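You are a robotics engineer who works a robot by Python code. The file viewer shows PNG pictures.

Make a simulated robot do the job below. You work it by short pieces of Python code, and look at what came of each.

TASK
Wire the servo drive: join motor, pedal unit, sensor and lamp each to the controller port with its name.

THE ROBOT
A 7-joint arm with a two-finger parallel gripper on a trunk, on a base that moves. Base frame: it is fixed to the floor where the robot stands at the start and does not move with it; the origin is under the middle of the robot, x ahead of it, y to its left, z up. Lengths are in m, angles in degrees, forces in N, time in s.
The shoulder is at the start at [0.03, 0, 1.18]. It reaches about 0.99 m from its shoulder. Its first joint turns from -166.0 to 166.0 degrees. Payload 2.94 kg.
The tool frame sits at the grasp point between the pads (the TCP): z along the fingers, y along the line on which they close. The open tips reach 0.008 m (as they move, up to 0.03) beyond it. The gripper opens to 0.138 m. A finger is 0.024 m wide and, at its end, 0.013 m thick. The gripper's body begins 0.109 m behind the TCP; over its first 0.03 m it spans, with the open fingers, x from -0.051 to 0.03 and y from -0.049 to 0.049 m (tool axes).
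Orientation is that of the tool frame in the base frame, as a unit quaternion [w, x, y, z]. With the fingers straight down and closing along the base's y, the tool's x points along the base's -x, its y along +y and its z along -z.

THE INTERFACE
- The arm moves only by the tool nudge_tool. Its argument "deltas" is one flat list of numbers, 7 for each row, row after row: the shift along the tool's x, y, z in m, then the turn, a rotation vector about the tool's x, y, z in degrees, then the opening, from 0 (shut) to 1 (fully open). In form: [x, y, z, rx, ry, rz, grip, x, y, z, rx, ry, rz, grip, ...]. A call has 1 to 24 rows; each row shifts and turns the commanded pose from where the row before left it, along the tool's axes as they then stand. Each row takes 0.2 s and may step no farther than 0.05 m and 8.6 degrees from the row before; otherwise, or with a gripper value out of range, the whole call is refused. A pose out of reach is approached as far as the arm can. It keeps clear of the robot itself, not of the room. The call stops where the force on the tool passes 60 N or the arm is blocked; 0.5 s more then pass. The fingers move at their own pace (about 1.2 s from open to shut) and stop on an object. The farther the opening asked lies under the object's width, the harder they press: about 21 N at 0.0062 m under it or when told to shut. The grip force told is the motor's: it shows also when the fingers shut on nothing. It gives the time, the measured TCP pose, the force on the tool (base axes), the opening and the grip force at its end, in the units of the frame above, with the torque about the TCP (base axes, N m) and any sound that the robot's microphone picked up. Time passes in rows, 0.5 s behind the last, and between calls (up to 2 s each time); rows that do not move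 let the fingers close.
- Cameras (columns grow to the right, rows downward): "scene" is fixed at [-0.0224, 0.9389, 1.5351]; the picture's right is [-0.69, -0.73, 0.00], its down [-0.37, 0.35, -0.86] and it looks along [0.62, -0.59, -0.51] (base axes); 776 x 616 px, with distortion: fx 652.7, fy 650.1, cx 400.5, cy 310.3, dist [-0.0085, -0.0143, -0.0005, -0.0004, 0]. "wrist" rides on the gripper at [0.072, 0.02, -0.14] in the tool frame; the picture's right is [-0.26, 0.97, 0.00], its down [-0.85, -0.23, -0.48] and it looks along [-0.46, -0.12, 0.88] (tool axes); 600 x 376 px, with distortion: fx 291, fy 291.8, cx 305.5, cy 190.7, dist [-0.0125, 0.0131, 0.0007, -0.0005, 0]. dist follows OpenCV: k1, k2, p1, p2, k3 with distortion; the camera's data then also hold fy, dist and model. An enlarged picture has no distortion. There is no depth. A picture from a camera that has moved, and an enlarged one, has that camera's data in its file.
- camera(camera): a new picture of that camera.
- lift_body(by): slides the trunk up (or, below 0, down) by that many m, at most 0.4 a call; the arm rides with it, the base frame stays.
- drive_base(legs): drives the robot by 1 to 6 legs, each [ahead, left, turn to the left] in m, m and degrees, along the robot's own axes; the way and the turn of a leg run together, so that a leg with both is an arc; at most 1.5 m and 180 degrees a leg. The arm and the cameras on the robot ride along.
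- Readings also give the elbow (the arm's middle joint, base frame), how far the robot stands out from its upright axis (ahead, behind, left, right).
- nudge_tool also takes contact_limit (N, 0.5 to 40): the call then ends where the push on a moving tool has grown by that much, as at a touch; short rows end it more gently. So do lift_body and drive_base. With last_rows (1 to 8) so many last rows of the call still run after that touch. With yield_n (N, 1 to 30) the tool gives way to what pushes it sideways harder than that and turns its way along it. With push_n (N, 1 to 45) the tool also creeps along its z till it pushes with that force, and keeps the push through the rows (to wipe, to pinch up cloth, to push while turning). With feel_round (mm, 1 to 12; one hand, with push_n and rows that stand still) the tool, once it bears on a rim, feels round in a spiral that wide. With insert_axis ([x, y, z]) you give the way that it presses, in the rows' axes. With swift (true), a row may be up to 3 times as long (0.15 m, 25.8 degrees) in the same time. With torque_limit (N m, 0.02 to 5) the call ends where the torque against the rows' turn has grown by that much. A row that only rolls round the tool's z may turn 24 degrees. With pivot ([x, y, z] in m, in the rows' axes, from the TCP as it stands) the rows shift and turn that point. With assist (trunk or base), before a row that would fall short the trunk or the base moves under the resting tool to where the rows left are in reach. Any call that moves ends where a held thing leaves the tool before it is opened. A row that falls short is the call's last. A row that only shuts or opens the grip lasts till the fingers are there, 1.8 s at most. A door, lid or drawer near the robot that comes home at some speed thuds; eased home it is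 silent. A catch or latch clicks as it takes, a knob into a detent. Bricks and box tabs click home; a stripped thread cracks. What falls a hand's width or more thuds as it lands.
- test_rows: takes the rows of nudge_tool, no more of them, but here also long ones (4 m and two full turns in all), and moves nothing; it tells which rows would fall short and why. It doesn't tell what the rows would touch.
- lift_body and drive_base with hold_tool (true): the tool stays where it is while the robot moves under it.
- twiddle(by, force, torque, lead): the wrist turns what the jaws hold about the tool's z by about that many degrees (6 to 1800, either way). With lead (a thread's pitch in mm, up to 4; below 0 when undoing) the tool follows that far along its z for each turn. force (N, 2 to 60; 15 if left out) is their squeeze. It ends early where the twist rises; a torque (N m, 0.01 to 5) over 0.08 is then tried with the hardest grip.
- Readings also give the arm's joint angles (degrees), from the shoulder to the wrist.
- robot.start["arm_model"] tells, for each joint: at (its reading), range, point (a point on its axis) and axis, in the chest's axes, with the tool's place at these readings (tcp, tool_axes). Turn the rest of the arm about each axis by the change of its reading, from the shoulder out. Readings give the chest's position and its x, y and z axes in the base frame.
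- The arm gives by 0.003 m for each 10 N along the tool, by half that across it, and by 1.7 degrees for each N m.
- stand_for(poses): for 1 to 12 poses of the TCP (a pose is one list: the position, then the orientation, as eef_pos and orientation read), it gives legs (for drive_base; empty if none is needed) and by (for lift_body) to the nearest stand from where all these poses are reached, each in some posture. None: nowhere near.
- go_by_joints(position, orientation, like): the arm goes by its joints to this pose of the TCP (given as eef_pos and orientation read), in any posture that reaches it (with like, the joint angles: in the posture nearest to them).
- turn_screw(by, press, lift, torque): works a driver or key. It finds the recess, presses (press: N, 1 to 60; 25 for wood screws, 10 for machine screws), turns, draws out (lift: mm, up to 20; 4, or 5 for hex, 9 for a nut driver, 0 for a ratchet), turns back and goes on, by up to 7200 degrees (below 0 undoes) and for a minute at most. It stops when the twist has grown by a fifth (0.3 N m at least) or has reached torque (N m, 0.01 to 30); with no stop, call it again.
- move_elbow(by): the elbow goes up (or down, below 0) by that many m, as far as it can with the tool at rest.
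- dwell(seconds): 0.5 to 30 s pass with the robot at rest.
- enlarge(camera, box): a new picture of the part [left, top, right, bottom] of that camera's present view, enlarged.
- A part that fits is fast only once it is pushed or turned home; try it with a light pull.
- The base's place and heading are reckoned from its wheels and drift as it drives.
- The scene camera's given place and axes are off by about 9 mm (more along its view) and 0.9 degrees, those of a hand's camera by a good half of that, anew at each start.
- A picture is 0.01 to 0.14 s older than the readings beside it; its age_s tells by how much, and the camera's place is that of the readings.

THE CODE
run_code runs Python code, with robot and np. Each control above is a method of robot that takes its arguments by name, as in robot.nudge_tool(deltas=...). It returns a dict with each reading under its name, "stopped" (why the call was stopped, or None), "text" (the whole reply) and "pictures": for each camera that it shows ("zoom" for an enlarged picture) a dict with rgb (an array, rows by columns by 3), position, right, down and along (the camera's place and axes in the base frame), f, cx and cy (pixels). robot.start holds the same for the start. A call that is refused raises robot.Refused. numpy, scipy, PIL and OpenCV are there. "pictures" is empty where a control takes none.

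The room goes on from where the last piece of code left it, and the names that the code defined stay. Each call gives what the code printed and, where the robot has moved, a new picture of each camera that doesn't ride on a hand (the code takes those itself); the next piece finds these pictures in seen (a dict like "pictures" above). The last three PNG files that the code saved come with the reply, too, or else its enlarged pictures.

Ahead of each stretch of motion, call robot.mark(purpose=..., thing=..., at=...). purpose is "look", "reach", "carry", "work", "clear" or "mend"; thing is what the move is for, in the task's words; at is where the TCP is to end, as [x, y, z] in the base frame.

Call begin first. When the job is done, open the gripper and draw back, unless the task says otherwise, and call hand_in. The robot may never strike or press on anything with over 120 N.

Request:
begin()

```text
The code runs in /workdir/runs/start0.
time: 0.0
eef_pos: [0.3686, 0.2261, 1.3137]
orientation: [0.0, 0.001, 1.0, 0.0]
force: [0.5, -0.4, 0.5]
wrist_torque: [-0.01, 0.02, -0.01]
gripper_width: 0.1377
gripper_force: 0.1
joint angles: [-44.7, 4.0, -11.9, 83.6, 0.8, 92.5, 32.9]
elbow: [0.078, 0.0369, 1.5367]
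trunk travel left (down, up): [-0.4, 0.054]
robot x, y, heading: [-0.0001, 0.0045, -0.0]
stands out: [0.42, 0.283, 0.319, 0.283]
chest position: [-0.0001, -0.0006, 1.1783]
chest axes: [[1.0, 0.0, 0.0], [0.0, 1.0, 0.0], [0.0, 0.0, 1.0]]
at 0 s; pictures: scene
```

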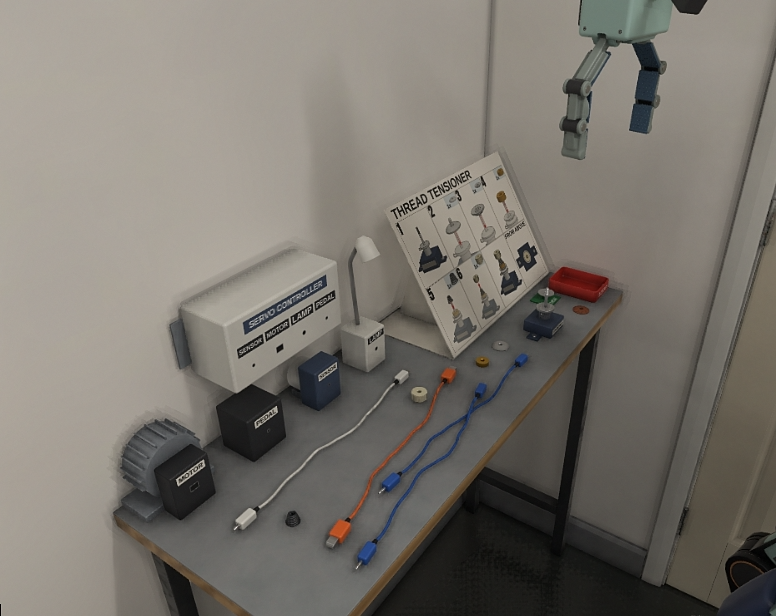

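```python
print(robot.start.keys())
for k,v in robot.start.items():
    if k not in('pictures',): print(k, v)
from PIL import Image
def save(p,name):
    Image.fromarray(p['rgb']).save(name)
for k,p in robot.start['pictures'].items():
    print(k,{a:b for a,b in p.items() if a!='rgb'})
r=robot.enlarge(camera='scene',box=[210,250,400,400]); save(r['pictures']['zoom'],'z1.png')
print({a:b for a,b in r['pictures']['zoom'].items() if a!='rgb'}, r['pictures']['zoom']['rgb'].shape)
r=robot.enlarge(camera='scene',box=[110,380,310,540]); save(r['pictures']['zoom'],'z2.png')
r=robot.camera(camera='wrist'); save(r['pictures']['wrist'],'w0.png')
```

```text
dict_keys(['stopped', 'text', 'time', 'eef_pos', 'orientation', 'force', 'wrist_torque', 'gripper_width', 'gripper_force', 'joint angles', 'elbow', 'trunk travel left (down, up)', 'robot x, y, heading', 'stands out', 'chest position', 'chest axes', 'pictures', 'arm_model'])
stopped None
text time: 0.0
eef_pos: [0.3686, 0.2261, 1.3137]
orientation: [0.0, 0.001, 1.0, 0.0]
force: [0.5, -0.4, 0.5]
wrist_torque: [-0.01, 0.02, -0.01]
gripper_width: 0.1377
gripper_force: 0.1
joint angles: [-44.7, 4.0, -11.9, 83.6, 0.8, 92.5, 32.9]
elbow: [0.078, 0.0369, 1.5367]
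trunk travel left (down, up): [-0.4, 0.054]
robot x, y, heading: [-0.0001, 0.0045, -0.0]
stands out: [0.42, 0.283, 0.319, 0.283]
chest position: [-0.0001, -0.0006, 1.1783]
chest axes: [[1.0, 0.0, 0.0], [0.0, 1.0, 0.0], [0.0, 0.0, 1.0]]
time 0.0
eef_pos [0.3686, 0.2261, 1.3137]
orientation [0.0, 0.001, 1.0, 0.0]
force [0.5, -0.4, 0.5]
wrist_torque [-0.01, 0.02, -0.01]
gripper_width 0.1377
gripper_force 0.1
joint angles [-44.7, 4.0, -11.9, 83.6, 0.8, 92.5, 32.9]
elbow [0.078, 0.0369, 1.5367]
trunk travel left (down, up) [-0.4, 0.054]
robot x, y, heading [-0.0001, 0.0045, -0.0]
stands out [0.42, 0.283, 0.319, 0.283]
chest position [-0.0001, -0.0006, 1.1783]
chest axes [[1.0, 0.0, 0.0], [0.0, 1.0, 0.0], [0.0, 0.0, 1.0]]
arm_model {'at': [-44.69, 4.01, -11.86, 83.61, 0.82, 92.47, 32.9], 'range': [[-164.0, 164.0], [-84.0, 118.0], [-147.0, 147.0], [2.0, 147.0], [-164.0, 164.0], [-115.0, 115.0], [-172.0, 172.0]], 'point': [[0.03, 0.0, -0.14], [0.03, 0.0, 0.0], [0.0354, 0.0053, 0.1077], [0.0766, 0.0362, 0.3568], [0.169, 0.0966, 0.3958], [0.3687, 0.2257, 0.406], [0.3687, 0.2257, 0.336]], 'axis': [[0.0, 0.0, -1.0], [-0.7033, 0.7109, 0.0], [0.0498, 0.0492, 0.9975], [-0.5425, 0.8399, -0.0144], [0.8389, 0.5426, 0.043], [-0.5431, 0.8397, -0.0001], [0.0, -0.0001, -1.0]], 'slides': [False, False, False, False, False, False, False], 'tcp': [0.3687, 0.2257, 0.134], 'tool_axes': [[-1.0, 0.0, 0.0], [0.0, 1.0, -0.0001], [0.0, -0.0001, -1.0]]}
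scene {'position': array([-0.0224,  0.9389,  1.5351]), 'right': array([-0.6884, -0.7254,  0.    ]), 'down': array([-0.3686,  0.3498, -0.8613]), 'along': array([ 0.6247, -0.5929, -0.5082]), 'f': 652.7, 'cx': 400.5, 'cy': 310.3, 'fy': 650.1, 'dist': array([-0.0085, -0.0143, -0.0005, -0.0004,  0.    ]), 'model': 'radial', 'age_s': 0.017}
wrist {'position': array([0.2961, 0.2446, 1.4531]), 'right': array([ 2.620e-01,  9.651e-01, -1.000e-04]), 'down': array([ 0.8486, -0.2303,  0.4763]), 'along': array([ 0.4597, -0.1249, -0.8793]), 'f': 291.0, 'cx': 305.5, 'cy': 190.7, 'fy': 291.8, 'dist': array([-0.0125,  0.0131,  0.0007, -0.0005,  0.    ]), 'model': 'radial', 'age_s': 0.028}
{'position': array([-0.0224,  0.9389,  1.5351]), 'right': array([-0.6884, -0.7254,  0.    ]), 'down': array([-0.3686,  0.3498, -0.8613]), 'along': array([ 0.6247, -0.5929, -0.5082]), 'f': 2663.6, 'cx': 778.0, 'cy': 247.4, 'age_s': 0.017} (616, 776, 3)
at 0 s; pictures: z1.png, z2.png, w0.png
```

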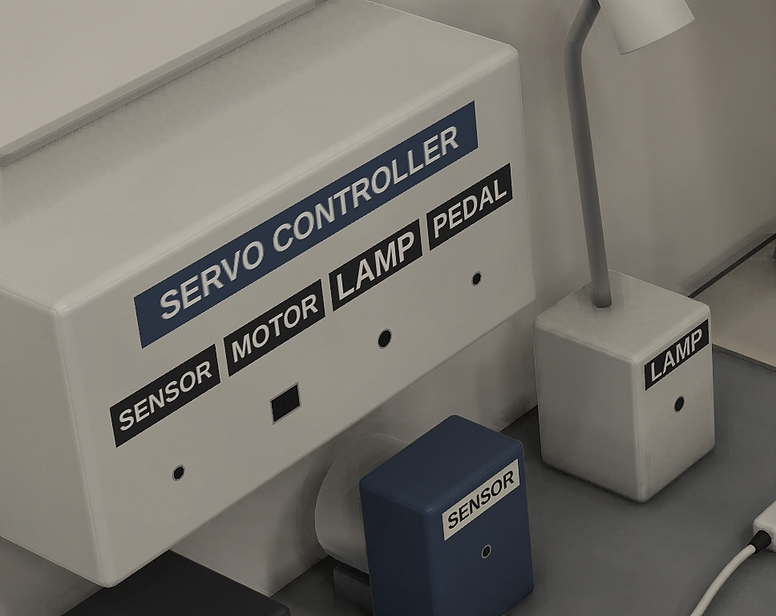

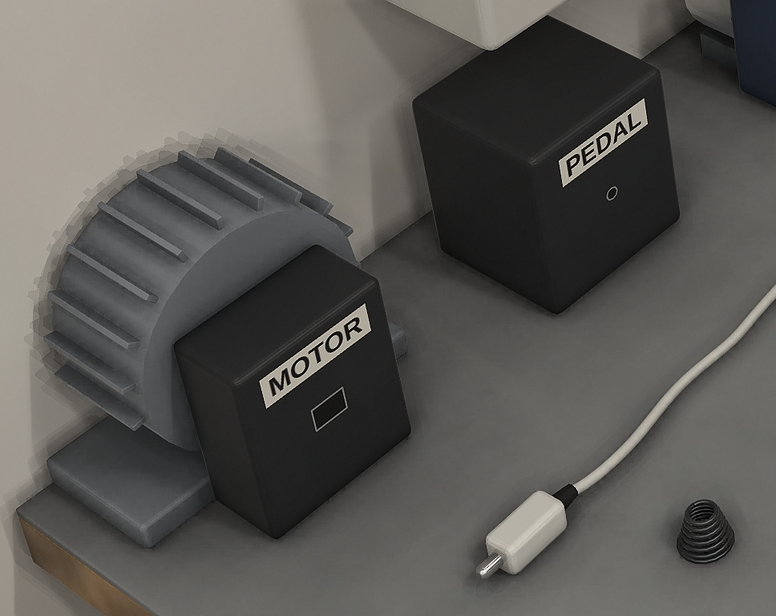

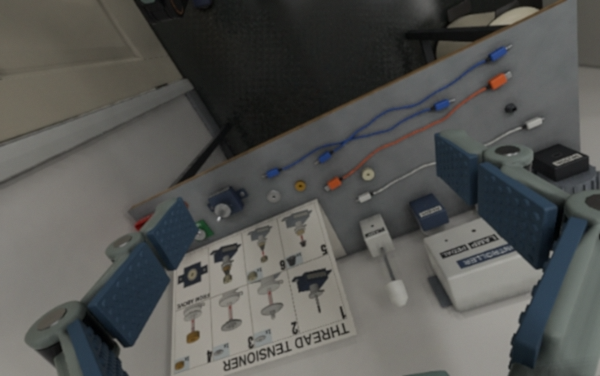

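```python
S0=robot.start['pictures']['scene']; W0=r['pictures']['wrist']
Z={}
def zoom(cam,box,name):
    r=robot.enlarge(camera=cam,box=box); p=r['pictures']['zoom']; save(p,name+'.png'); Z[name]=p; return p
zoom('scene',[300,460,430,580],'za')
zoom('scene',[380,340,540,440],'zb')
zoom('scene',[210,470,330,560],'zc')
```

```text
at 0 s; pictures: za.png, zb.png, zc.png
```

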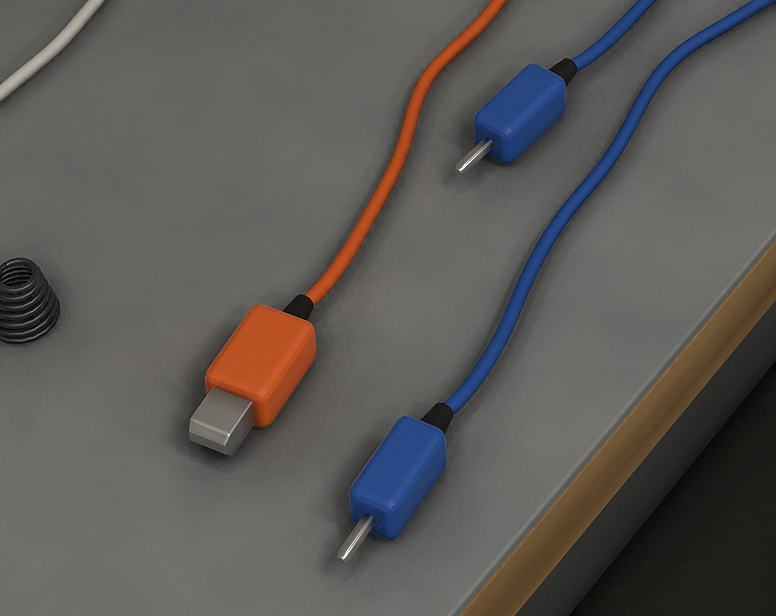

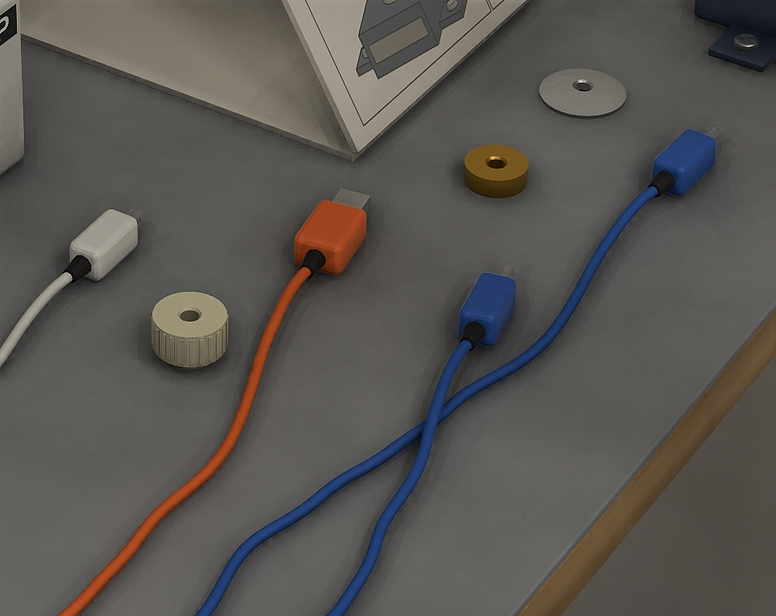

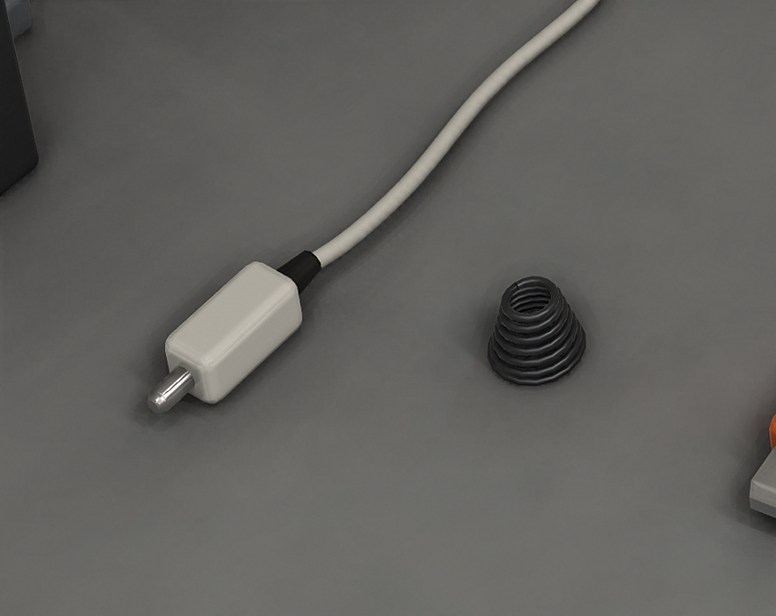

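```python
zoom('wrist',[410,30,570,140],'wa')
zoom('wrist',[250,120,410,220],'wb')
zoom('wrist',[350,130,600,320],'wc')
```

```text
at 0 s; pictures: wa.png, wb.png, wc.png
```

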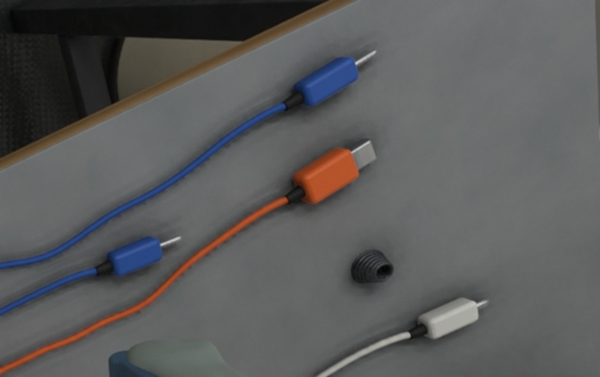

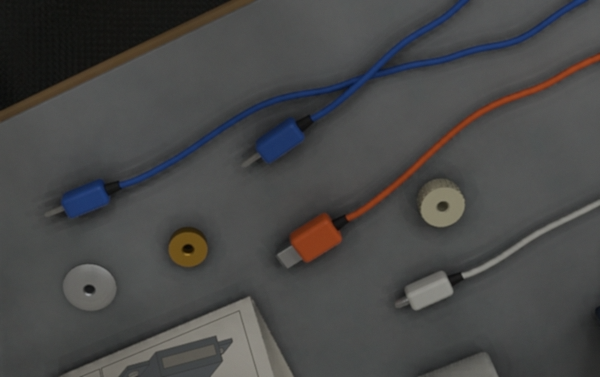

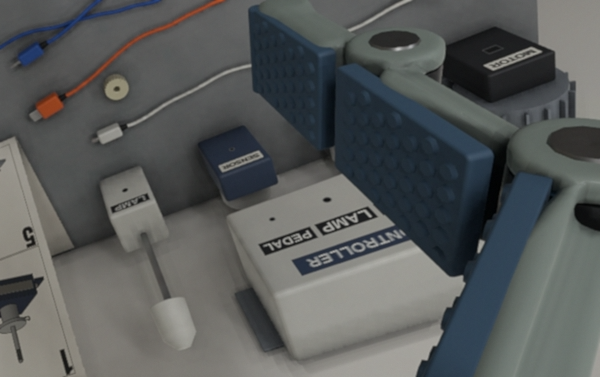

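```python
import cv2
from scipy.spatial.transform import Rotation as Rot
np.set_printoptions(precision=4,suppress=True,linewidth=150)
def ray(p,uv):
    u,v=uv
    if p.get('dist') is not None:
        K=np.array([[p['f'],0,p['cx']],[0,p['fy'],p['cy']],[0,0,1]])
        x,y=cv2.undistortPoints(np.array([[[u,v]]],float),K,np.array(p['dist']))[0,0]
    else:
        x=(u-p['cx'])/p['f']; y=(v-p['cy'])/p['f']
    d=np.array(p['right'])*x+np.array(p['down'])*y+np.array(p['along'])
    return np.array(p['position'],float), d/np.linalg.norm(d)
def proj(p,X):
    X=np.asarray(X,float)-p['position']
    x=X@p['right']/(X@p['along']); y=X@p['down']/(X@p['along'])
    if p.get('dist') is not None:
        k1,k2,p1,p2,k3=p['dist']; r2=x*x+y*y; s=1+k1*r2+k2*r2**2+k3*r2**3
        x,y=x*s+2*p1*x*y+p2*(r2+2*x*x), y*s+p1*(r2+2*y*y)+2*p2*x*y
        return np.array([p['f']*x+p['cx'],p['fy']*y+p['cy']])
    return np.array([p['f']*x+p['cx'],p['f']*y+p['cy']])
def tri(*obs):
    A=np.zeros((3,3));b=np.zeros(3);R=[ray(p,uv) for p,uv in obs]
    for o,d in R:
        M=np.eye(3)-np.outer(d,d);A+=M;b+=M@o
    X=np.linalg.solve(A,b)
    return X,[round(float(np.linalg.norm(np.cross(X-o,d))),4) for o,d in R]
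def onz(p,uv,z):
    o,d=ray(p,uv); return o+d*(z-o[2])/d[2]
zoom('scene',[210,250,400,400],'z1');zoom('scene',[110,380,310,540],'z2')
pairs={
'blueA tip':(('za',(343,557)),('wa',(376,53))),
'blueA boot':(('za',(449,407)),('wa',(284,105))),
'blueB tip':(('za',(460,169)),('wa',(181,238))),
'blueB boot':(('za',(574,66)),('wa',(96,271))),
'orange boot':(('za',(309,300)),('wa',(287,199))),
'white tip':(('zc',(155,404)),('wa',(489,302))),
'white boot':(('zc',(316,260)),('wa',(409,335))),
'spring':(('zc',(531,296)),('wa',(384,270))),
'knob':(('zb',(190,315)),('wb',(443,206))),
'brass':(('zb',(496,162)),('wb',(188,249))),
'disc':(('zb',(583,86)),('wb',(89,289))),
'white2 boot':(('zb',(70,274)),('wb',(463,275))),
'orange2 boot':(('zb',(309,267)),('wb',(347,219))),
'blueA2 boot':(('zb',(469,341)),('wb',(312,120))),
'blueB2 boot':(('zb',(656,188)),('wb',(120,185))),
'lamp port':(('z1',(680,404)),('wc',(125,190))),
'sensor port':(('z1',(486,551)),('wc',(232,149))),
'c pedal':(('z1',(477,278)),('wc',(273,218))),
'c lamp':(('z1',(385,338)),('wc',(327,200))),
'motor port':(('z2',(329,410)),('wc',(492,49))),
}
for k,(a,b) in pairs.items():
    print(k,*tri((Z[a[0]],a[1]),(Z[b[0]],b[1])))
```

```text
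blueA tip [0.4115 0.6111 0.8427] [0.0065, 0.0065]
blueA boot [0.4257 0.5627 0.8441] [0.0058, 0.0058]
blueB tip [0.4852 0.5055 0.8435] [0.0059, 0.0059]
blueB boot [0.4916 0.4555 0.8439] [0.0058, 0.0058]
orange boot [0.4785 0.5657 0.8434] [0.006, 0.006]
white tip [0.5743 0.6881 0.8397] [0.0071, 0.0071]
white boot [0.5836 0.6425 0.84  ] [0.0066, 0.0066]
spring [0.5344 0.6193 0.8496] [0.0056, 0.0056]
knob [0.6026 0.3068 0.8526] [0.0046, 0.0046]
brass [0.5955 0.1482 0.8444] [0.0037, 0.0037]
disc [0.6094 0.0779 0.8401] [0.0034, 0.0034]
white2 boot [0.6588 0.3122 0.8432] [0.0049, 0.0049]
orange2 boot [0.5997 0.2488 0.8452] [0.0047, 0.0047]
blueA2 boot [0.5298 0.2419 0.8471] [0.0048, 0.0048]
blueB2 boot [0.5414 0.1203 0.8463] [0.0039, 0.0039]
lamp port [0.7283 0.2918 0.874 ] [0.0051, 0.0051]
sensor port [0.7029 0.4213 0.8738] [0.0054, 0.0054]
c pedal [0.7032 0.4152 1.0019] [0.0043, 0.0043]
c lamp [0.6946 0.4659 1.001 ] [0.0048, 0.0048]
motor port [0.6501 0.6991 0.8706] [0.0062, 0.0062]
at 0 s; pictures: z1.png, z2.png
```

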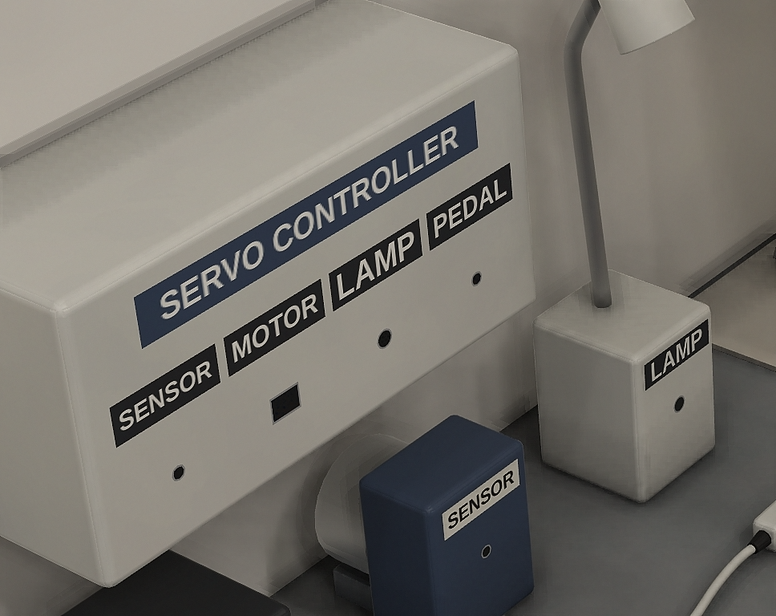

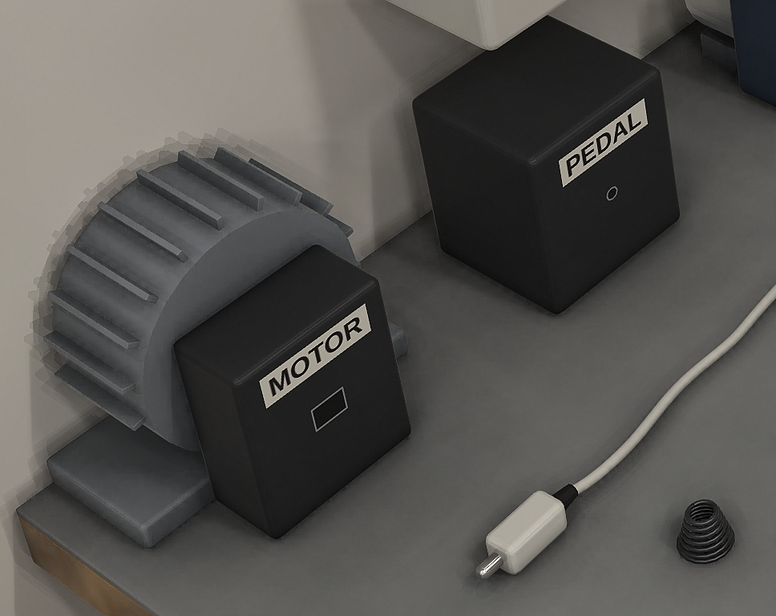

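```python
zoom('scene',[420,370,520,450],'zx')
zoom('scene',[150,220,410,420],'zl')
zoom('wrist',[380,0,600,138],'wf')
```

```text
at 0 s; pictures: zx.png, zl.png, wf.png
```

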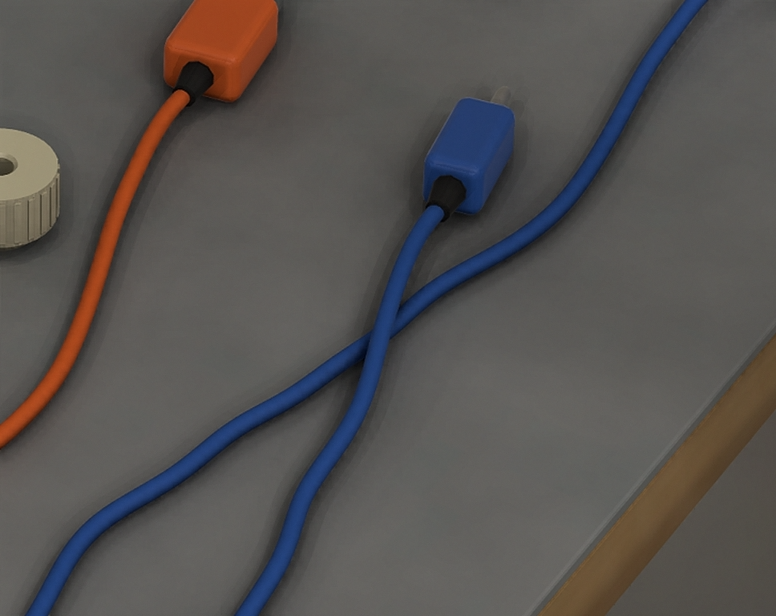

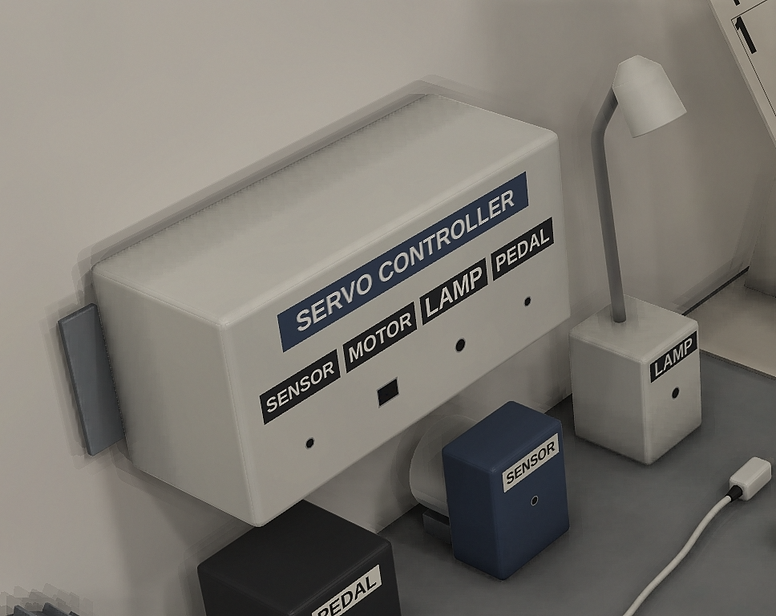

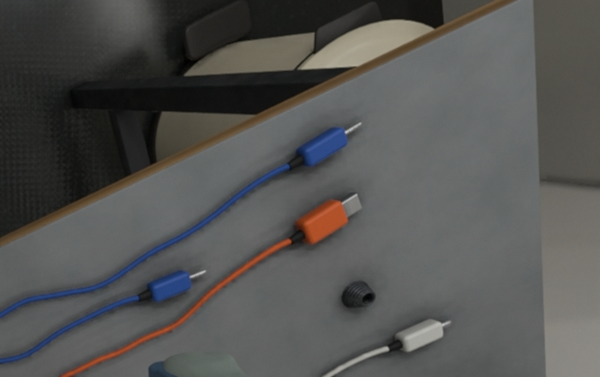

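```python
from scipy.optimize import least_squares
def corr(p,kind,c):
    # c: 6 numbers, shift and small turn in the camera's own axes
    R=np.array([p['right'],p['down'],p['along']],float).T
    U,_,Vt=np.linalg.svd(R); R=U@Vt
    R2=R@Rot.from_rotvec(c[3:6]).as_matrix()
    q=dict(p); q['position']=np.array(p['position'])+R@c[:3]; q['right'],q['down'],q['along']=R2.T
    return q
pairs['lamp head']=(('zl',(638,62)),('wc',(181,345)))
use=[k for k in pairs if k!='lamp head']
def res(x):
    out=list(x[:3]/0.006)+list(x[3:6]/np.radians(0.55))+list(x[6:9]/0.003)+list(x[9:12]/np.radians(0.3))
    zs=[]
    for k in use:
        a,b=pairs[k]
        pa=corr(Z[a[0]],'s',x[:6]);pb=corr(Z[b[0]],'w',x[6:12])
        o1,d1=ray(pa,a[1]);o2,d2=ray(pb,b[1]); n=np.cross(d1,d2);n/=np.linalg.norm(n)
        out.append((o1-o2)@n/0.0008)
        if 'boot' in k or 'tip' in k: zs.append(tri((pa,a[1]),(pb,b[1]))[0][2])
    out+=list((np.array(zs)-np.mean(zs))/0.001)
    return np.array(out)
s=least_squares(res,np.zeros(12),x_scale=0.01); x0=s.x
print(x0[:3],np.degrees(x0[3:6]),x0[6:9],np.degrees(x0[9:]))
P={}
for k,(a,b) in pairs.items():
    X,e=tri((corr(Z[a[0]],'s',x0[:6]),a[1]),(corr(Z[b[0]],'w',x0[6:]),b[1])); P[k]=X; print(k,X,e)
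sc=lambda n:corr(Z[n],'s',x0[:6]); wc=lambda n:corr(Z[n],'w',x0[6:])
Sc=corr(S0,'s',x0[:6]); Wc=corr(W0,'w',x0[6:])
zt=P['blueA boot'][2]-0.007
for uv in [(350,615),(480,466),(622,291),(114,511)]: print('edge',onz(Sc,uv,zt))
for uv in [(130,207),(577,0)]: print('edge w',onz(Wc,uv,zt))
for uv in [(185,60),(250,0),(150,130),(75,95)]: print('floor',onz(wc('wf'),uv,0.0),onz(wc('wf'),uv,0.2))
```

```text
[-0.003 -0.     0.002] [ 0.2202 -0.116   0.9876] [-0.0004 -0.0005 -0.0006] [ 0.2146  0.3278 -0.0868]
blueA tip [0.4128 0.6158 0.8481] [0.0001, 0.0001]
blueA boot [0.4271 0.5675 0.8491] [0.0003, 0.0003]
blueB tip [0.4862 0.5105 0.8484] [0.0001, 0.0001]
blueB boot [0.4927 0.4605 0.8482] [0.0003, 0.0003]
orange boot [0.4795 0.5704 0.849 ] [0.0, 0.0]
white tip [0.574  0.6919 0.8481] [0.0005, 0.0005]
white boot [0.5833 0.6465 0.8479] [0.0002, 0.0002]
spring [0.5347 0.6236 0.8566] [0.0006, 0.0006]
knob [0.6028 0.3121 0.8569] [0.0001, 0.0001]
brass [0.5958 0.154  0.8473] [0.0003, 0.0003]
disc [0.6095 0.0841 0.8427] [0.0003, 0.0003]
white2 boot [0.6583 0.3176 0.8484] [0.0, 0.0]
orange2 boot [0.5999 0.2543 0.849 ] [0.0002, 0.0002]
blueA2 boot [0.5308 0.2473 0.8496] [0.0003, 0.0003]
blueB2 boot [0.5424 0.1259 0.8479] [0.0, 0.0]
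lamp port [0.7266 0.2972 0.8799] [0.0004, 0.0004]
sensor port [0.7016 0.4261 0.8805] [0.0, 0.0]
c pedal [0.7014 0.419  1.0073] [0.0001, 0.0001]
c lamp [0.693  0.4695 1.0068] [0.0002, 0.0002]
motor port [0.6487 0.7023 0.8797] [0.0004, 0.0004]
lamp head [0.7446 0.2999 1.0942] [0.0011, 0.0011]
edge [0.3725 0.6601 0.8421]
edge [0.425  0.3636 0.8421]
edge [ 0.5554 -0.2715  0.8421]
edge [0.725  0.7917 0.8421]
edge w [ 0.5444 -0.2655  0.8421]
edge w [0.3692 0.7236 0.8421]
floor [0.4089 0.8583 0.    ] [0.3933 0.7738 0.2   ]
floor [0.3527 0.9581 0.    ] [0.3448 0.8599 0.2   ]
floor [0.4966 0.799  0.    ] [0.4689 0.7227 0.2   ]
floor [0.4132 0.6842 0.    ] [0.397  0.6237 0.2   ]
at 0 s; pictures: none, as the robot has not moved
```

```python
e=P['motor port']-P['lamp port']; yaw=np.arctan2(-e[0],e[1]); print('yaw',np.degrees(yaw), np.degrees(np.arctan2(0.5554-0.3692,0.7236+0.2715)))
yaw=np.radians(10.7)
N=np.array([np.cos(yaw),np.sin(yaw),0]);U=np.array([-np.sin(yaw),np.cos(yaw),0]);K=np.array([0,0,1.])
O=P['c lamp']+U*0.0256; O[2]=0.841
def udh(X): X=np.asarray(X)-O; return np.array([X@U,-X@N,X[2]])
def W(u,d,h): return O+U*u-N*d+K*h
def onplane(p,uv,X0,n):
    o,d=ray(p,uv); return o+d*((X0-o)@n)/(d@n)
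for k in P: print(k,udh(P[k]))
for k,uv in {'c sens':(310,443),'c motor':(388,393),'c lamp':(460,345),'c pedal':(527,301),'TL':(222,323),'TR':(557,133),'BL':(258,528),'BR':(571,317),'lampTL':(645,360),'lampTR':(699,320),'lampBL':(648,465),'sensTL':(493,472),'sensTR':(559,420),'sensBL':(503,581)}.items():
    print(k,udh(onplane(sc('zl'),uv,O,N)))
for k,uv in {'pedal':(612,193),'pedTL':(533,163),'pedTR':(662,67),'pedBL':(557,316),'motTL':(236,383),'motTR':(378,278),'motBL':(276,540)}.items():
    print(k,udh(onplane(sc('z2'),uv,O,N)))
print('ctrl back',udh(onplane(sc('zl'),(94,266),onplane(sc('zl'),(222,323),O,N),U)))
for uv in [(633,138),(687,114),(638,56),(612,92)]: print('lamp head',udh(onplane(sc('zl'),uv,P['lamp port'],U)))
print('edge',udh([0.3692,0.7236,0.84]),udh([0.5554,-0.2715,0.84]))
# plug sizes
for n,pts,z in [('za',[(350,493),(385,512),(446,434),(408,414)],0.855),('za',[(207,378),(264,400),(316,322),(262,302)],0.857),('zc',[(166,345),(205,370),(297,286),(257,260)],0.855)]:
    Q=[onz(sc(n),p,z) for p in pts]; print(n,[round(np.linalg.norm(Q[i]-Q[(i+1)%4]),4) for i in range(4)], udh(np.mean(Q,0)))
```

```text
yaw 10.88851738691381 10.598447752031122
blueA tip [0.1702 0.2481 0.0071]
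blueA boot [0.1201 0.2431 0.0081]
blueB tip [0.053  0.1955 0.0074]
blueB boot [0.0027 0.1984 0.0072]
orange boot [0.1132 0.1911 0.008 ]
white tip [0.215  0.0756 0.0071]
white boot [0.1687 0.0749 0.0069]
spring [0.1552 0.127  0.0156]
knob [-0.1635  0.1179  0.0159]
brass [-0.3176  0.154   0.0063]
disc [-0.3888  0.1536  0.0017]
white2 boot [-0.1684  0.0623  0.0074]
orange2 boot [-0.2198  0.1314  0.008 ]
blueA2 boot [-0.2139  0.2006  0.0086]
blueB2 boot [-0.3353  0.2118  0.0069]
lamp port [-0.2012 -0.0011  0.0389]
sensor port [-0.0699 -0.0004  0.0395]
c pedal [-0.0768  0.0011  0.1663]
c lamp [-0.0256  0.      0.1658]
motor port [0.2113 0.0003 0.0387]
lamp head [-0.2019 -0.0192  0.2532]
c sens [ 0.0786 -0.      0.1652]
c motor [0.0266 0.     0.1648]
c lamp [-0.0254  0.      0.1655]
c pedal [-0.0773  0.      0.1657]
TL [0.1157 0.     0.2508]
TR [-0.1104  0.      0.2508]
BL [0.1161 0.     0.1388]
BR [-0.1109 -0.      0.1388]
lampTL [-0.1725  0.      0.0779]
lampTR [-0.2255  0.      0.0784]
lampBL [-0.1703  0.      0.0038]
sensTL [-0.0397  0.      0.0772]
sensTR [-0.0948  0.      0.0796]
sensBL [-0.0389 -0.      0.0029]
pedal [ 0.0706 -0.      0.0396]
pedTL [ 0.1057 -0.      0.0795]
pedTR [0.0363 0.     0.0805]
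pedBL [ 0.1069 -0.      0.0024]
motTL [0.2425 0.     0.0779]
motTR [0.1807 0.     0.0785]
motBL [0.2432 0.     0.0018]
ctrl back [ 0.1157 -0.0865  0.2518]
lamp head [-0.2012 -0.0243  0.2041]
lamp head [-0.2012  0.0152  0.2296]
lamp head [-0.2012 -0.0177  0.2564]
lamp head [-0.2012 -0.038   0.2293]
edge [ 0.2842  0.271  -0.001 ] [-0.7282  0.2728 -0.001 ]
za [np.float64(0.0106), np.float64(0.0272), np.float64(0.0117), np.float64(0.0273)] [0.1449 0.2457 0.014 ]
za [np.float64(0.0167), np.float64(0.0275), np.float64(0.0161), np.float64(0.0274)] [0.1381 0.1965 0.016 ]
zc [np.float64(0.0116), np.float64(0.0266), np.float64(0.0123), np.float64(0.0268)] [0.1934 0.077  0.014 ]
at 0 s; pictures: none, as the robot has not moved
```

```python
zoom('scene',[520,0,730,170],'zg')
def toolR(fwd,tilt):
    # fwd: horizontal way the plug points; tilt: fingers lean from straight down toward fwd
    f=np.array(fwd,float);f[2]=0;f/=np.linalg.norm(f);t=np.radians(tilt)
    z=f*np.sin(t)-K*np.cos(t); x=-f*np.cos(t)-K*np.sin(t); y=np.cross(z,x)
    return np.array([x,y,z]).T
def q_of(R):
    x,y,z,w=Rot.from_matrix(R).as_quat(); return [w,x,y,z]
def R_of(q): return Rot.from_quat([q[1],q[2],q[3],q[0]]).as_matrix()
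def pose(tip,R): return list(tip-R[:,2]*0.028)+q_of(R)
poses=[pose(W(-0.19,0.062,0.007),toolR(-U,28)),pose(W(0.193,0.077,0.007),toolR(U,28)),pose(W(0.145,0.246,0.007),toolR(U,28)),pose(W(0.026,0.197,0.007),toolR(U,28)),
 pose(W(-0.358,0.212,0.007),toolR(-U,20)),pose(W(-0.245,0.13,0.007),toolR(-U,20)),
 pose(W(-0.201,0.015,0.04),toolR(N,28)),pose(W(0.211,0.015,0.04),toolR(N,28)),pose(W(0.078,0.015,0.166),toolR(N,20)),pose(W(-0.078,0.015,0.166),toolR(N,20)),pose(W(0.07,0.015,0.04),toolR(N,28)),pose(W(0.07,0.2,0.2),toolR(N,28))]
r=robot.stand_for(poses=[[float(a) for a in p] for p in poses]); print(r['text'])
print(udh([0,0,0]))
```

```text
legs: [[0.15, 0.225, 0.0]]
by: 0.0
[-0.3583  0.7681 -0.841 ]
at 0 s; pictures: scene, zg.png
```

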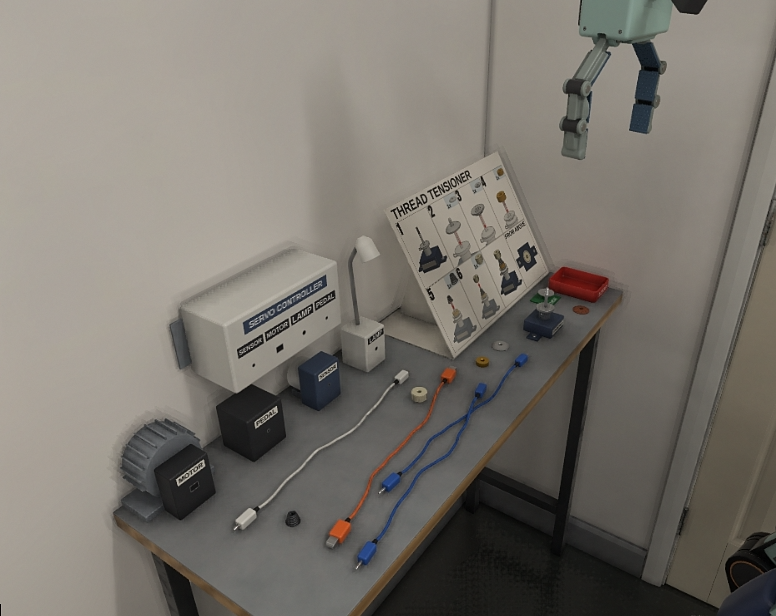

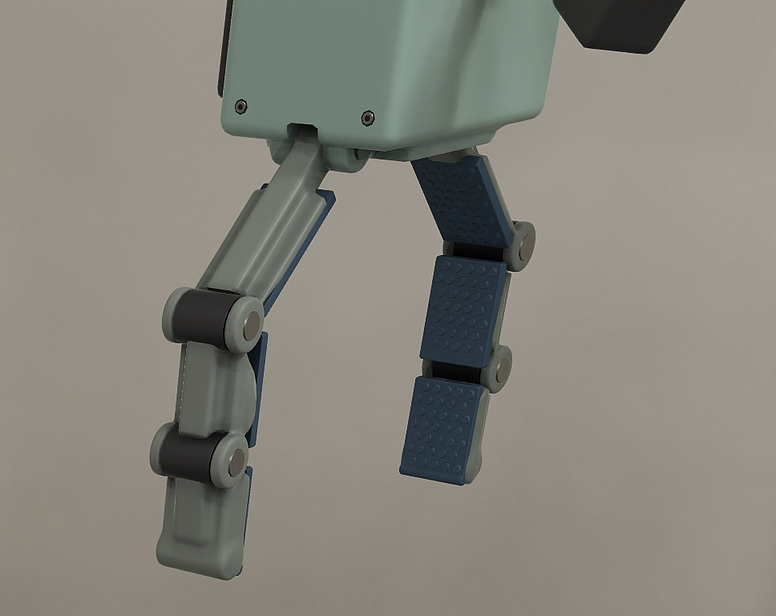

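```python
am=robot.start['arm_model']
AT=np.array(am['at']);RG=np.array(am['range']);PT=np.array(am['point']);AX=np.array(am['axis']);AX/=np.linalg.norm(AX,axis=1)[:,None]
T0=np.array(am['tcp']);R0=np.array(am['tool_axes']).T
def fk(q):
    R=np.eye(3);t=np.zeros(3);ps=[];axs=[]
    for i in range(7):
        p=R@PT[i]+t;a=R@AX[i];ps.append(p);axs.append(a)
        Ri=Rot.from_rotvec(a*np.radians(q[i]-AT[i])).as_matrix()
        R=Ri@R;t=Ri@(t-p)+p
    return R@T0+t,R@R0,np.array(ps),np.array(axs)
def ik(q,p,R,it=60):
    q=np.array(q,float)
    for _ in range(it):
        t,Rt,ps,axs=fk(q)
        e=np.r_[p-t,0.3*Rot.from_matrix(R@Rt.T).as_rotvec()]
        J=np.r_[np.cross(axs,t-ps).T,0.3*axs.T]
        Ji=J.T@np.linalg.inv(J@J.T+1e-4*np.eye(6))
        mid=RG.mean(1);hw=(RG[:,1]-RG[:,0])/2
        g=-0.03*((q-mid)/hw)**3
        dq=Ji@e+(np.eye(7)-Ji@J)@g
        dq*=min(1,0.15/np.abs(dq).max())
        q=np.clip(q+np.degrees(dq),RG[:,0],RG[:,1])
    return q,np.linalg.norm(e)
for (u,d,hd) in [(-0.05,0.64,10.7),(-0.08,0.6,10.7),(-0.05,0.68,10.7)]:
    B=W(u,d,0);B[2]=1.1783;Rb=Rot.from_euler('z',hd,degrees=True).as_matrix()
    print('stand',B)
    for p in poses:
        q,e=ik([0,10,0,90,0,80,0],Rb.T@(np.array(p[:3])-B),Rb.T@R_of(p[3:]))
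        print('  ',np.round(q),round(e,4),np.round(udh(Rb@fk(q)[2][3]+B),2))
```

```text
stand [0.0686 0.3267 1.1783]
   [-19.  57. -28.  90.  -8.  39.  99.] 0.0 [0.04 0.31 0.51]
   [ 10.  57.  30.  91.   6.  33. -88.] 0.0 [-0.09  0.29  0.51]
   [  22.   44.   34.  128.   24.   13. -110.] 0.0 [-0.13  0.35  0.58]
   [  32.   45.   28.  118.   19.   27. -118.] 0.0 [-0.18  0.37  0.57]
   [  6.  44. -26. 113.  -2.  18.  68.] 0.0 [-0.09  0.34  0.57]
   [ -9.  48. -26. 104.  -2.  28.  84.] 0.0 [-0.02  0.32  0.56]
   [ 28.  42.  12. 106.  14.   6. -34.] 0.0 [-0.17  0.37  0.58]
   [-40.  47. -13.  96. -20.  14.  51.] 0.0 [0.13 0.38 0.56]
   [-14.  30.   0.  97.  -9.  34.  21.] 0.0 [0.   0.41 0.63]
   [  3.  28.  -0. 101.   2.  31.  -5.] 0.0 [-0.06  0.41  0.64]
   [-23.  41. -11. 108. -11.   4.  28.] 0.0 [0.05 0.37 0.59]
   [-10.  -1.  14. 138. -33.  20.  53.] 0.0 [-0.04  0.58  0.7 ]
stand [0.1135 0.3047 1.1783]
   [-24.  53. -28.  99. -10.  35. 104.] 0.0 [0.03 0.29 0.53]
   [  8.  54.  30.  99.   8.  27. -86.] 0.0 [-0.1   0.26  0.53]
   [  20.   43.   38.  134.   30.    6. -111.] 0.0 [-0.15  0.31  0.58]
   [  32.   43.   30.  127.   24.   21. -121.] 0.0 [-0.2   0.34  0.58]
   [  3.  40. -27. 123.  -7.  12.  74.] 0.0 [-0.11  0.31  0.59]
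   [-13.  44. -26. 113.  -6.  24.  89.] 0.0 [-0.03  0.3   0.58]
   [ 28.  38.  14. 116.  13.  -0. -32.] 0.0 [-0.19  0.35  0.6 ]
   [-47.  45. -16. 100. -25.  14.  61.] 0.0 [0.12 0.37 0.57]
   [-19.  26.   1. 104. -13.  32.  29.] 0.0 [-0.02  0.39  0.65]
   [ -0.  23.   0. 109.  -0.  28.   0.] 0.0 [-0.08  0.4   0.66]
   [-33.  39. -16. 115. -15.   1.  38.] 0.0 [0.05 0.35 0.6 ]
   [ -7.  -4.  25. 141. -36.  23.  64.] 0.0 [-0.06  0.57  0.7 ]
stand [0.0293 0.3193 1.1783]
   [-17.  61. -28.  79.  -6.  44.  97.] 0.0 [0.03 0.33 0.48]
   [  8.  61.  29.  81.   5.  39. -87.] 0.0 [-0.08  0.32  0.49]
   [  20.   46.   32.  120.   18.   18. -104.] 0.0 [-0.13  0.38  0.57]
   [  30.   48.   27.  110.   15.   31. -113.] 0.0 [-0.18  0.39  0.56]
   [  5.  47. -26. 105.   0.  23.  68.] 0.0 [-0.09  0.37  0.56]
   [ -8.  52. -25.  95.  -0.  33.  83.] 0.0 [-0.02  0.35  0.54]
   [ 24.  46.   9.  98.  12.  10. -30.] 0.0 [-0.16  0.39  0.56]
   [-35.  51. -10.  88. -18.  18.  46.] 0.0 [0.12 0.4  0.54]
   [-13.  35.   0.  88.  -8.  38.  19.] 0.0 [0.   0.42 0.61]
   [ 3. 33. -0. 91.  2. 35. -4.] 0.0 [-0.06  0.42  0.62]
   [-20.  45.  -8. 100.  -9.   9.  24.] 0.0 [0.04 0.39 0.57]
   [-15.   5.   6. 131. -31.  20.  48.] 0.0 [-0.03  0.59  0.69]
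at 0 s; pictures: none, as the robot has not moved
```

```python
for (u,d,hd,dz) in [(-0.06,0.67,0,-0.15),(-0.06,0.67,0,-0.22),(-0.06,0.64,0,-0.2)]:
    B=W(u,d,0);B[2]=1.1783+dz;Rb=Rot.from_euler('z',hd,degrees=True).as_matrix()
    print('stand',B)
    for p in poses:
        q,e=ik([0,10,0,90,0,80,0],Rb.T@(np.array(p[:3])-B),Rb.T@R_of(p[3:]),40)
        print('  ',np.round(q),round(e,4),np.round(udh(Rb@fk(q)[2][3]+B),2))
```

```text
stand [0.041  0.3113 1.0283]
   [-24.  43. -19.  81. -18.  59.  99.] 0.0 [-0.01  0.38  0.43]
   [ -5.  45.  28.  82.  10.  51. -82.] 0.0 [-0.08  0.37  0.42]
   [  -1.   20.   23.  121.   32.   39. -104.] 0.0 [-0.08  0.49  0.51]
   [  12.   26.   20.  112.   26.   49. -113.] 0.0 [-0.13  0.47  0.5 ]
   [ -3.  27. -20. 107. -14.  40.  75.] 0.0 [-0.1   0.45  0.49]
   [-15.  33. -18.  96. -13.  50.  88.] 0.0 [-0.06  0.42  0.47]
   [  9.  29.   6.  98.  10.  27. -24.] 0.0 [-0.13  0.45  0.49]
   [-38.  36.   3.  85. -26.  37.  48.] 0.0 [0.05 0.43 0.46]
   [-21.  27.   8.  76. -11.  58.  21.] 0.0 [-0.03  0.45  0.49]
   [-6. 24.  4. 81. -2. 55. -0.] 0.0 [-0.08  0.46  0.5 ]
   [-25.  29.   2.  98. -18.  27.  30.] 0.0 [-0.01  0.44  0.49]
   [-15.  -8.  19. 117. -11.  45.  29.] 0.0 [-0.06  0.66  0.55]
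stand [0.041  0.3113 0.9583]
   [-23.  38. -17.  77. -19.  67.  97.] 0.0 [-0.02  0.4   0.38]
   [ -6.  39.  27.  78.  12.  59. -80.] 0.0 [-0.07  0.39  0.38]
   [ -5.  12.  18. 117.  32.  50. -99.] 0.0 [-0.07  0.53  0.46]
   [   9.   18.   16.  108.   27.   59. -109.] 0.0 [-0.11  0.5   0.45]
   [ -1.  20. -18. 102. -15.  50.  73.] 0.0 [-0.1   0.49  0.44]
   [-14.  27. -16.  92. -15.  59.  87.] 0.0 [-0.06  0.45  0.42]
   [  8.  24.   4.  93.  10.  36. -22.] 0.0 [-0.12  0.47  0.43]
   [-36.  32.   7.  80. -25.  46.  44.] 0.0 [0.03 0.44 0.4 ]
   [-21.  27.   9.  65. -10.  69.  19.] 0.0 [-0.03  0.45  0.42]
   [-6. 23.  4. 71. -2. 66. -0.] 0.0 [-0.08  0.47  0.44]
   [-22.  24.   5.  93. -16.  37.  27.] 0.0 [-0.03  0.47  0.43]
   [-14. -10.  18. 107.  -9.  56.  25.] 0.0 [-0.06  0.67  0.48]
stand [0.0705 0.3169 0.9783]
   [-24.  35. -16.  86. -21.  62. 100.] 0.0 [-0.02  0.38  0.41]
   [ -5.  36.  27.  87.  14.  53. -83.] 0.0 [-0.07  0.37  0.41]
   [  -7.   10.   16.  124.   35.   46. -103.] 0.0 [-0.06  0.52  0.49]
   [   9.   16.   14.  115.   29.   56. -114.] 0.0 [-0.1   0.48  0.47]
   [ -0.  18. -18. 109. -17.  45.  74.] 0.0 [-0.1   0.47  0.47]
   [-14.  24. -15. 100. -17.  54.  89.] 0.0 [-0.07  0.43  0.45]
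   [  9.  21.   4. 101.  12.  32. -25.] 0.0 [-0.12  0.46  0.46]
   [-37.  29.   7.  88. -27.  42.  49.] 0.0 [0.03 0.43 0.43]
   [-20.  21.  10.  76. -11.  64.  21.] 0.0 [-0.03  0.45  0.46]
   [-6. 18.  4. 81. -1. 61. -0.] 0.0 [-0.07  0.47  0.47]
   [-23.  21.   5. 101. -18.  32.  30.] 0.0 [-0.03  0.45  0.46]
   [-14. -14.  19. 114.  -7.  54.  26.] 0.0 [-0.06  0.67  0.49]
at 0 s; pictures: none, as the robot has not moved
```

```python
LOG=[]
def show(r):
    LOG.append(r); global cur
    cur=r
    print('stop',r['stopped'],'t',r['time'],'tcp',np.array(r['eef_pos']),'udh',udh(r['eef_pos']),'F',r['force'],'T',r['wrist_torque'],'w',r['gripper_width'],r['gripper_force'],'q',r['joint angles'])
robot.mark(purpose='reach',thing='lamp cable plug',at=[0.419,0.533,1.314])
r=robot.drive_base(legs=[[0.05,0.307,0]]); show(r); print(r['text'])
r=robot.camera(camera='wrist'); W1=r['pictures']['wrist']; save(W1,'w1.png')
print({a:b for a,b in W1.items() if a!='rgb'})
```

```text
stop None t 3.4 tcp [0.4188 0.5352 1.3126] udh [0.0898 0.2572 0.4716] F [1.0, -0.7, -0.2] T [0.0, 0.01, 0.0] w 0.1377 0.0 q [-44.7, 4.0, -11.9, 83.6, 0.8, 92.5, 32.9]
time: 3.4
eef_pos: [0.4188, 0.5352, 1.3126]
orientation: [0.0, 0.0, 1.0, 0.0]
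force: [1.0, -0.7, -0.2]
wrist_torque: [0.0, 0.01, 0.0]
gripper_width: 0.1377
gripper_force: 0.0
joint angles: [-44.7, 4.0, -11.9, 83.6, 0.8, 92.5, 32.9]
elbow: [0.1258, 0.3456, 1.5379]
trunk travel left (down, up): [-0.4, 0.054]
robot x, y, heading: [0.0512, 0.3116, 0.1]
stands out: [0.42, 0.283, 0.318, 0.283]
chest position: [0.0506, 0.3091, 1.1805]
chest axes: [[1.0, 0.0019, -0.0001], [-0.0019, 1.0, 0.0005], [0.0001, -0.0005, 1.0]]
{'position': array([0.345 , 0.5554, 1.4539]), 'right': array([0.2612, 0.9653, 0.0002]), 'down': array([ 0.8494, -0.2299,  0.475 ]), 'along': array([ 0.4586, -0.1239, -0.88  ]), 'f': 291.0, 'cx': 305.5, 'cy': 190.7, 'fy': 291.8, 'dist': array([-0.0125,  0.0131,  0.0007, -0.0005,  0.    ]), 'model': 'radial', 'age_s': 0.038}
at 3 s; pictures: scene, w1.png
```

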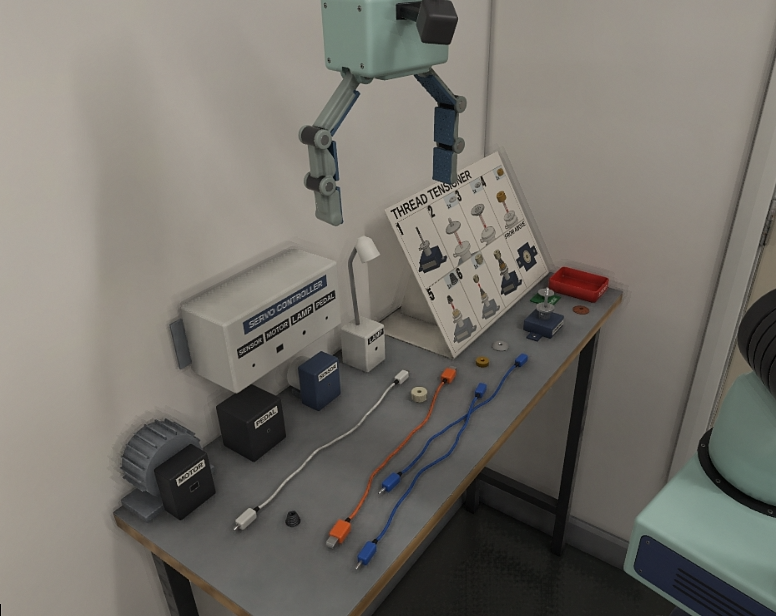

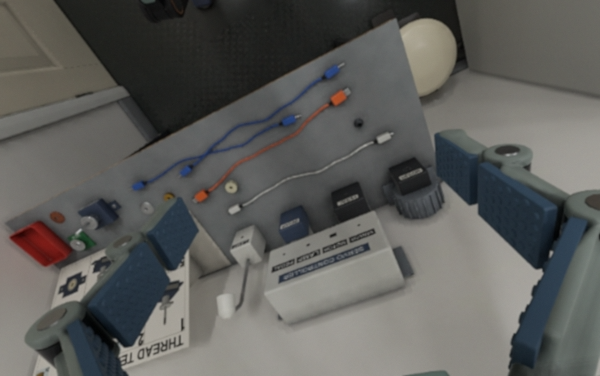

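```python
zoom('wrist',[225,180,365,268],'w1a')
zoom('wrist',[310,140,450,228],'w1b')
zoom('wrist',[120,140,260,228],'w1c')
_=zoom('wrist',[265,55,405,143],'w1d')
```

```text
at 3 s; pictures: w1b.png, w1c.png, w1d.png
```

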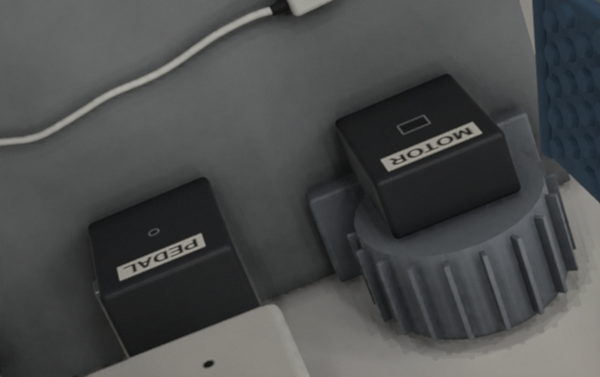

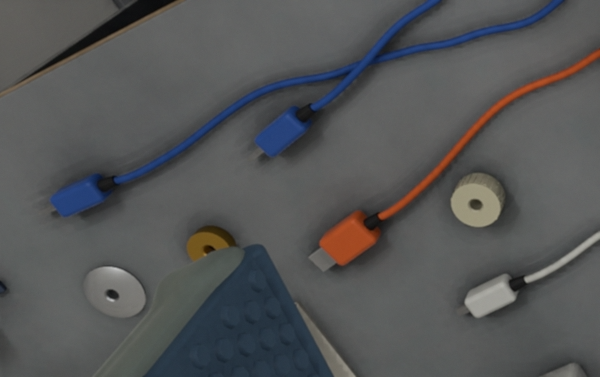

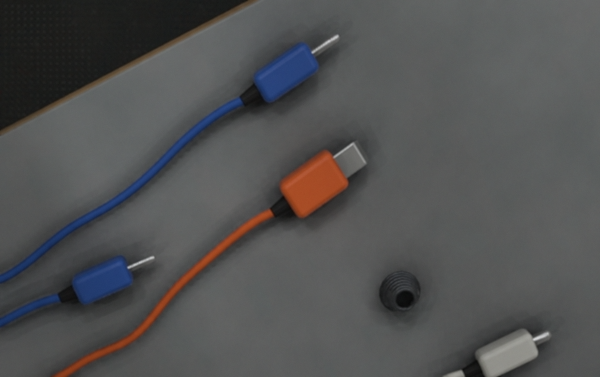

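```python
_=zoom('scene',[250,0,540,230],'zg1')
Image.open('w1a.png').save('a.png'); Image.open('w1b.png').save('b.png')
```

```text
at 3 s; pictures: zg1.png, a.png, b.png
```

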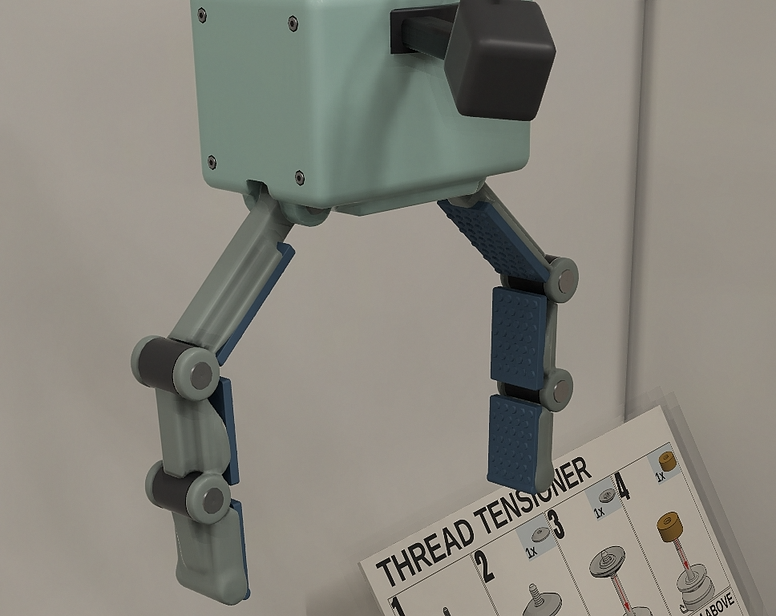

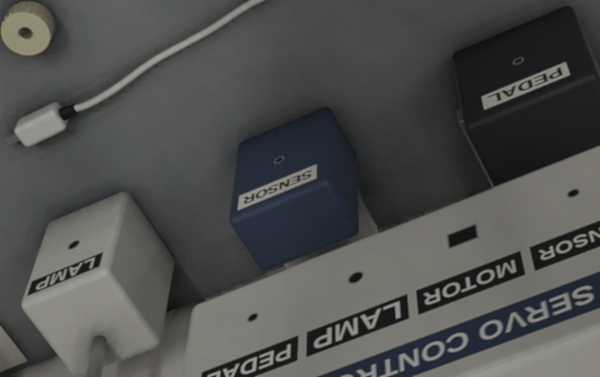

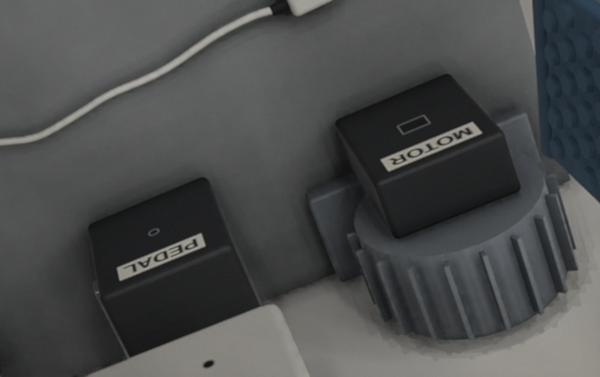

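```python
robot.mark(purpose='reach',thing='lamp cable plug',at=[0.419,0.535,1.133])
r=robot.lift_body(by=-0.18); show(r)
r=robot.camera(camera='wrist'); W2=r['pictures']['wrist']; save(W2,'w2.png')
print({a:b for a,b in W2.items() if a!='rgb'}); print(r['text'])
```

```text
stop None t 6.1 tcp [0.4195 0.5364 1.1332] udh [0.0909 0.2563 0.2922] F [0.7, -0.4, 0.1] T [0.03, 0.03, 0.02] w 0.1377 0.0 q [-45.1, 4.0, -12.3, 84.1, 0.8, 92.0, 32.9]
{'position': array([0.3466, 0.5551, 1.2736]), 'right': array([ 0.2615,  0.9652, -0.0002]), 'down': array([ 0.8484, -0.2297,  0.477 ]), 'along': array([ 0.4603, -0.1249, -0.879 ]), 'f': 291.0, 'cx': 305.5, 'cy': 190.7, 'fy': 291.8, 'dist': array([-0.0125,  0.0131,  0.0007, -0.0005,  0.    ]), 'model': 'radial', 'age_s': 0.022}
taken
at 6 s; pictures: scene, w2.png
```

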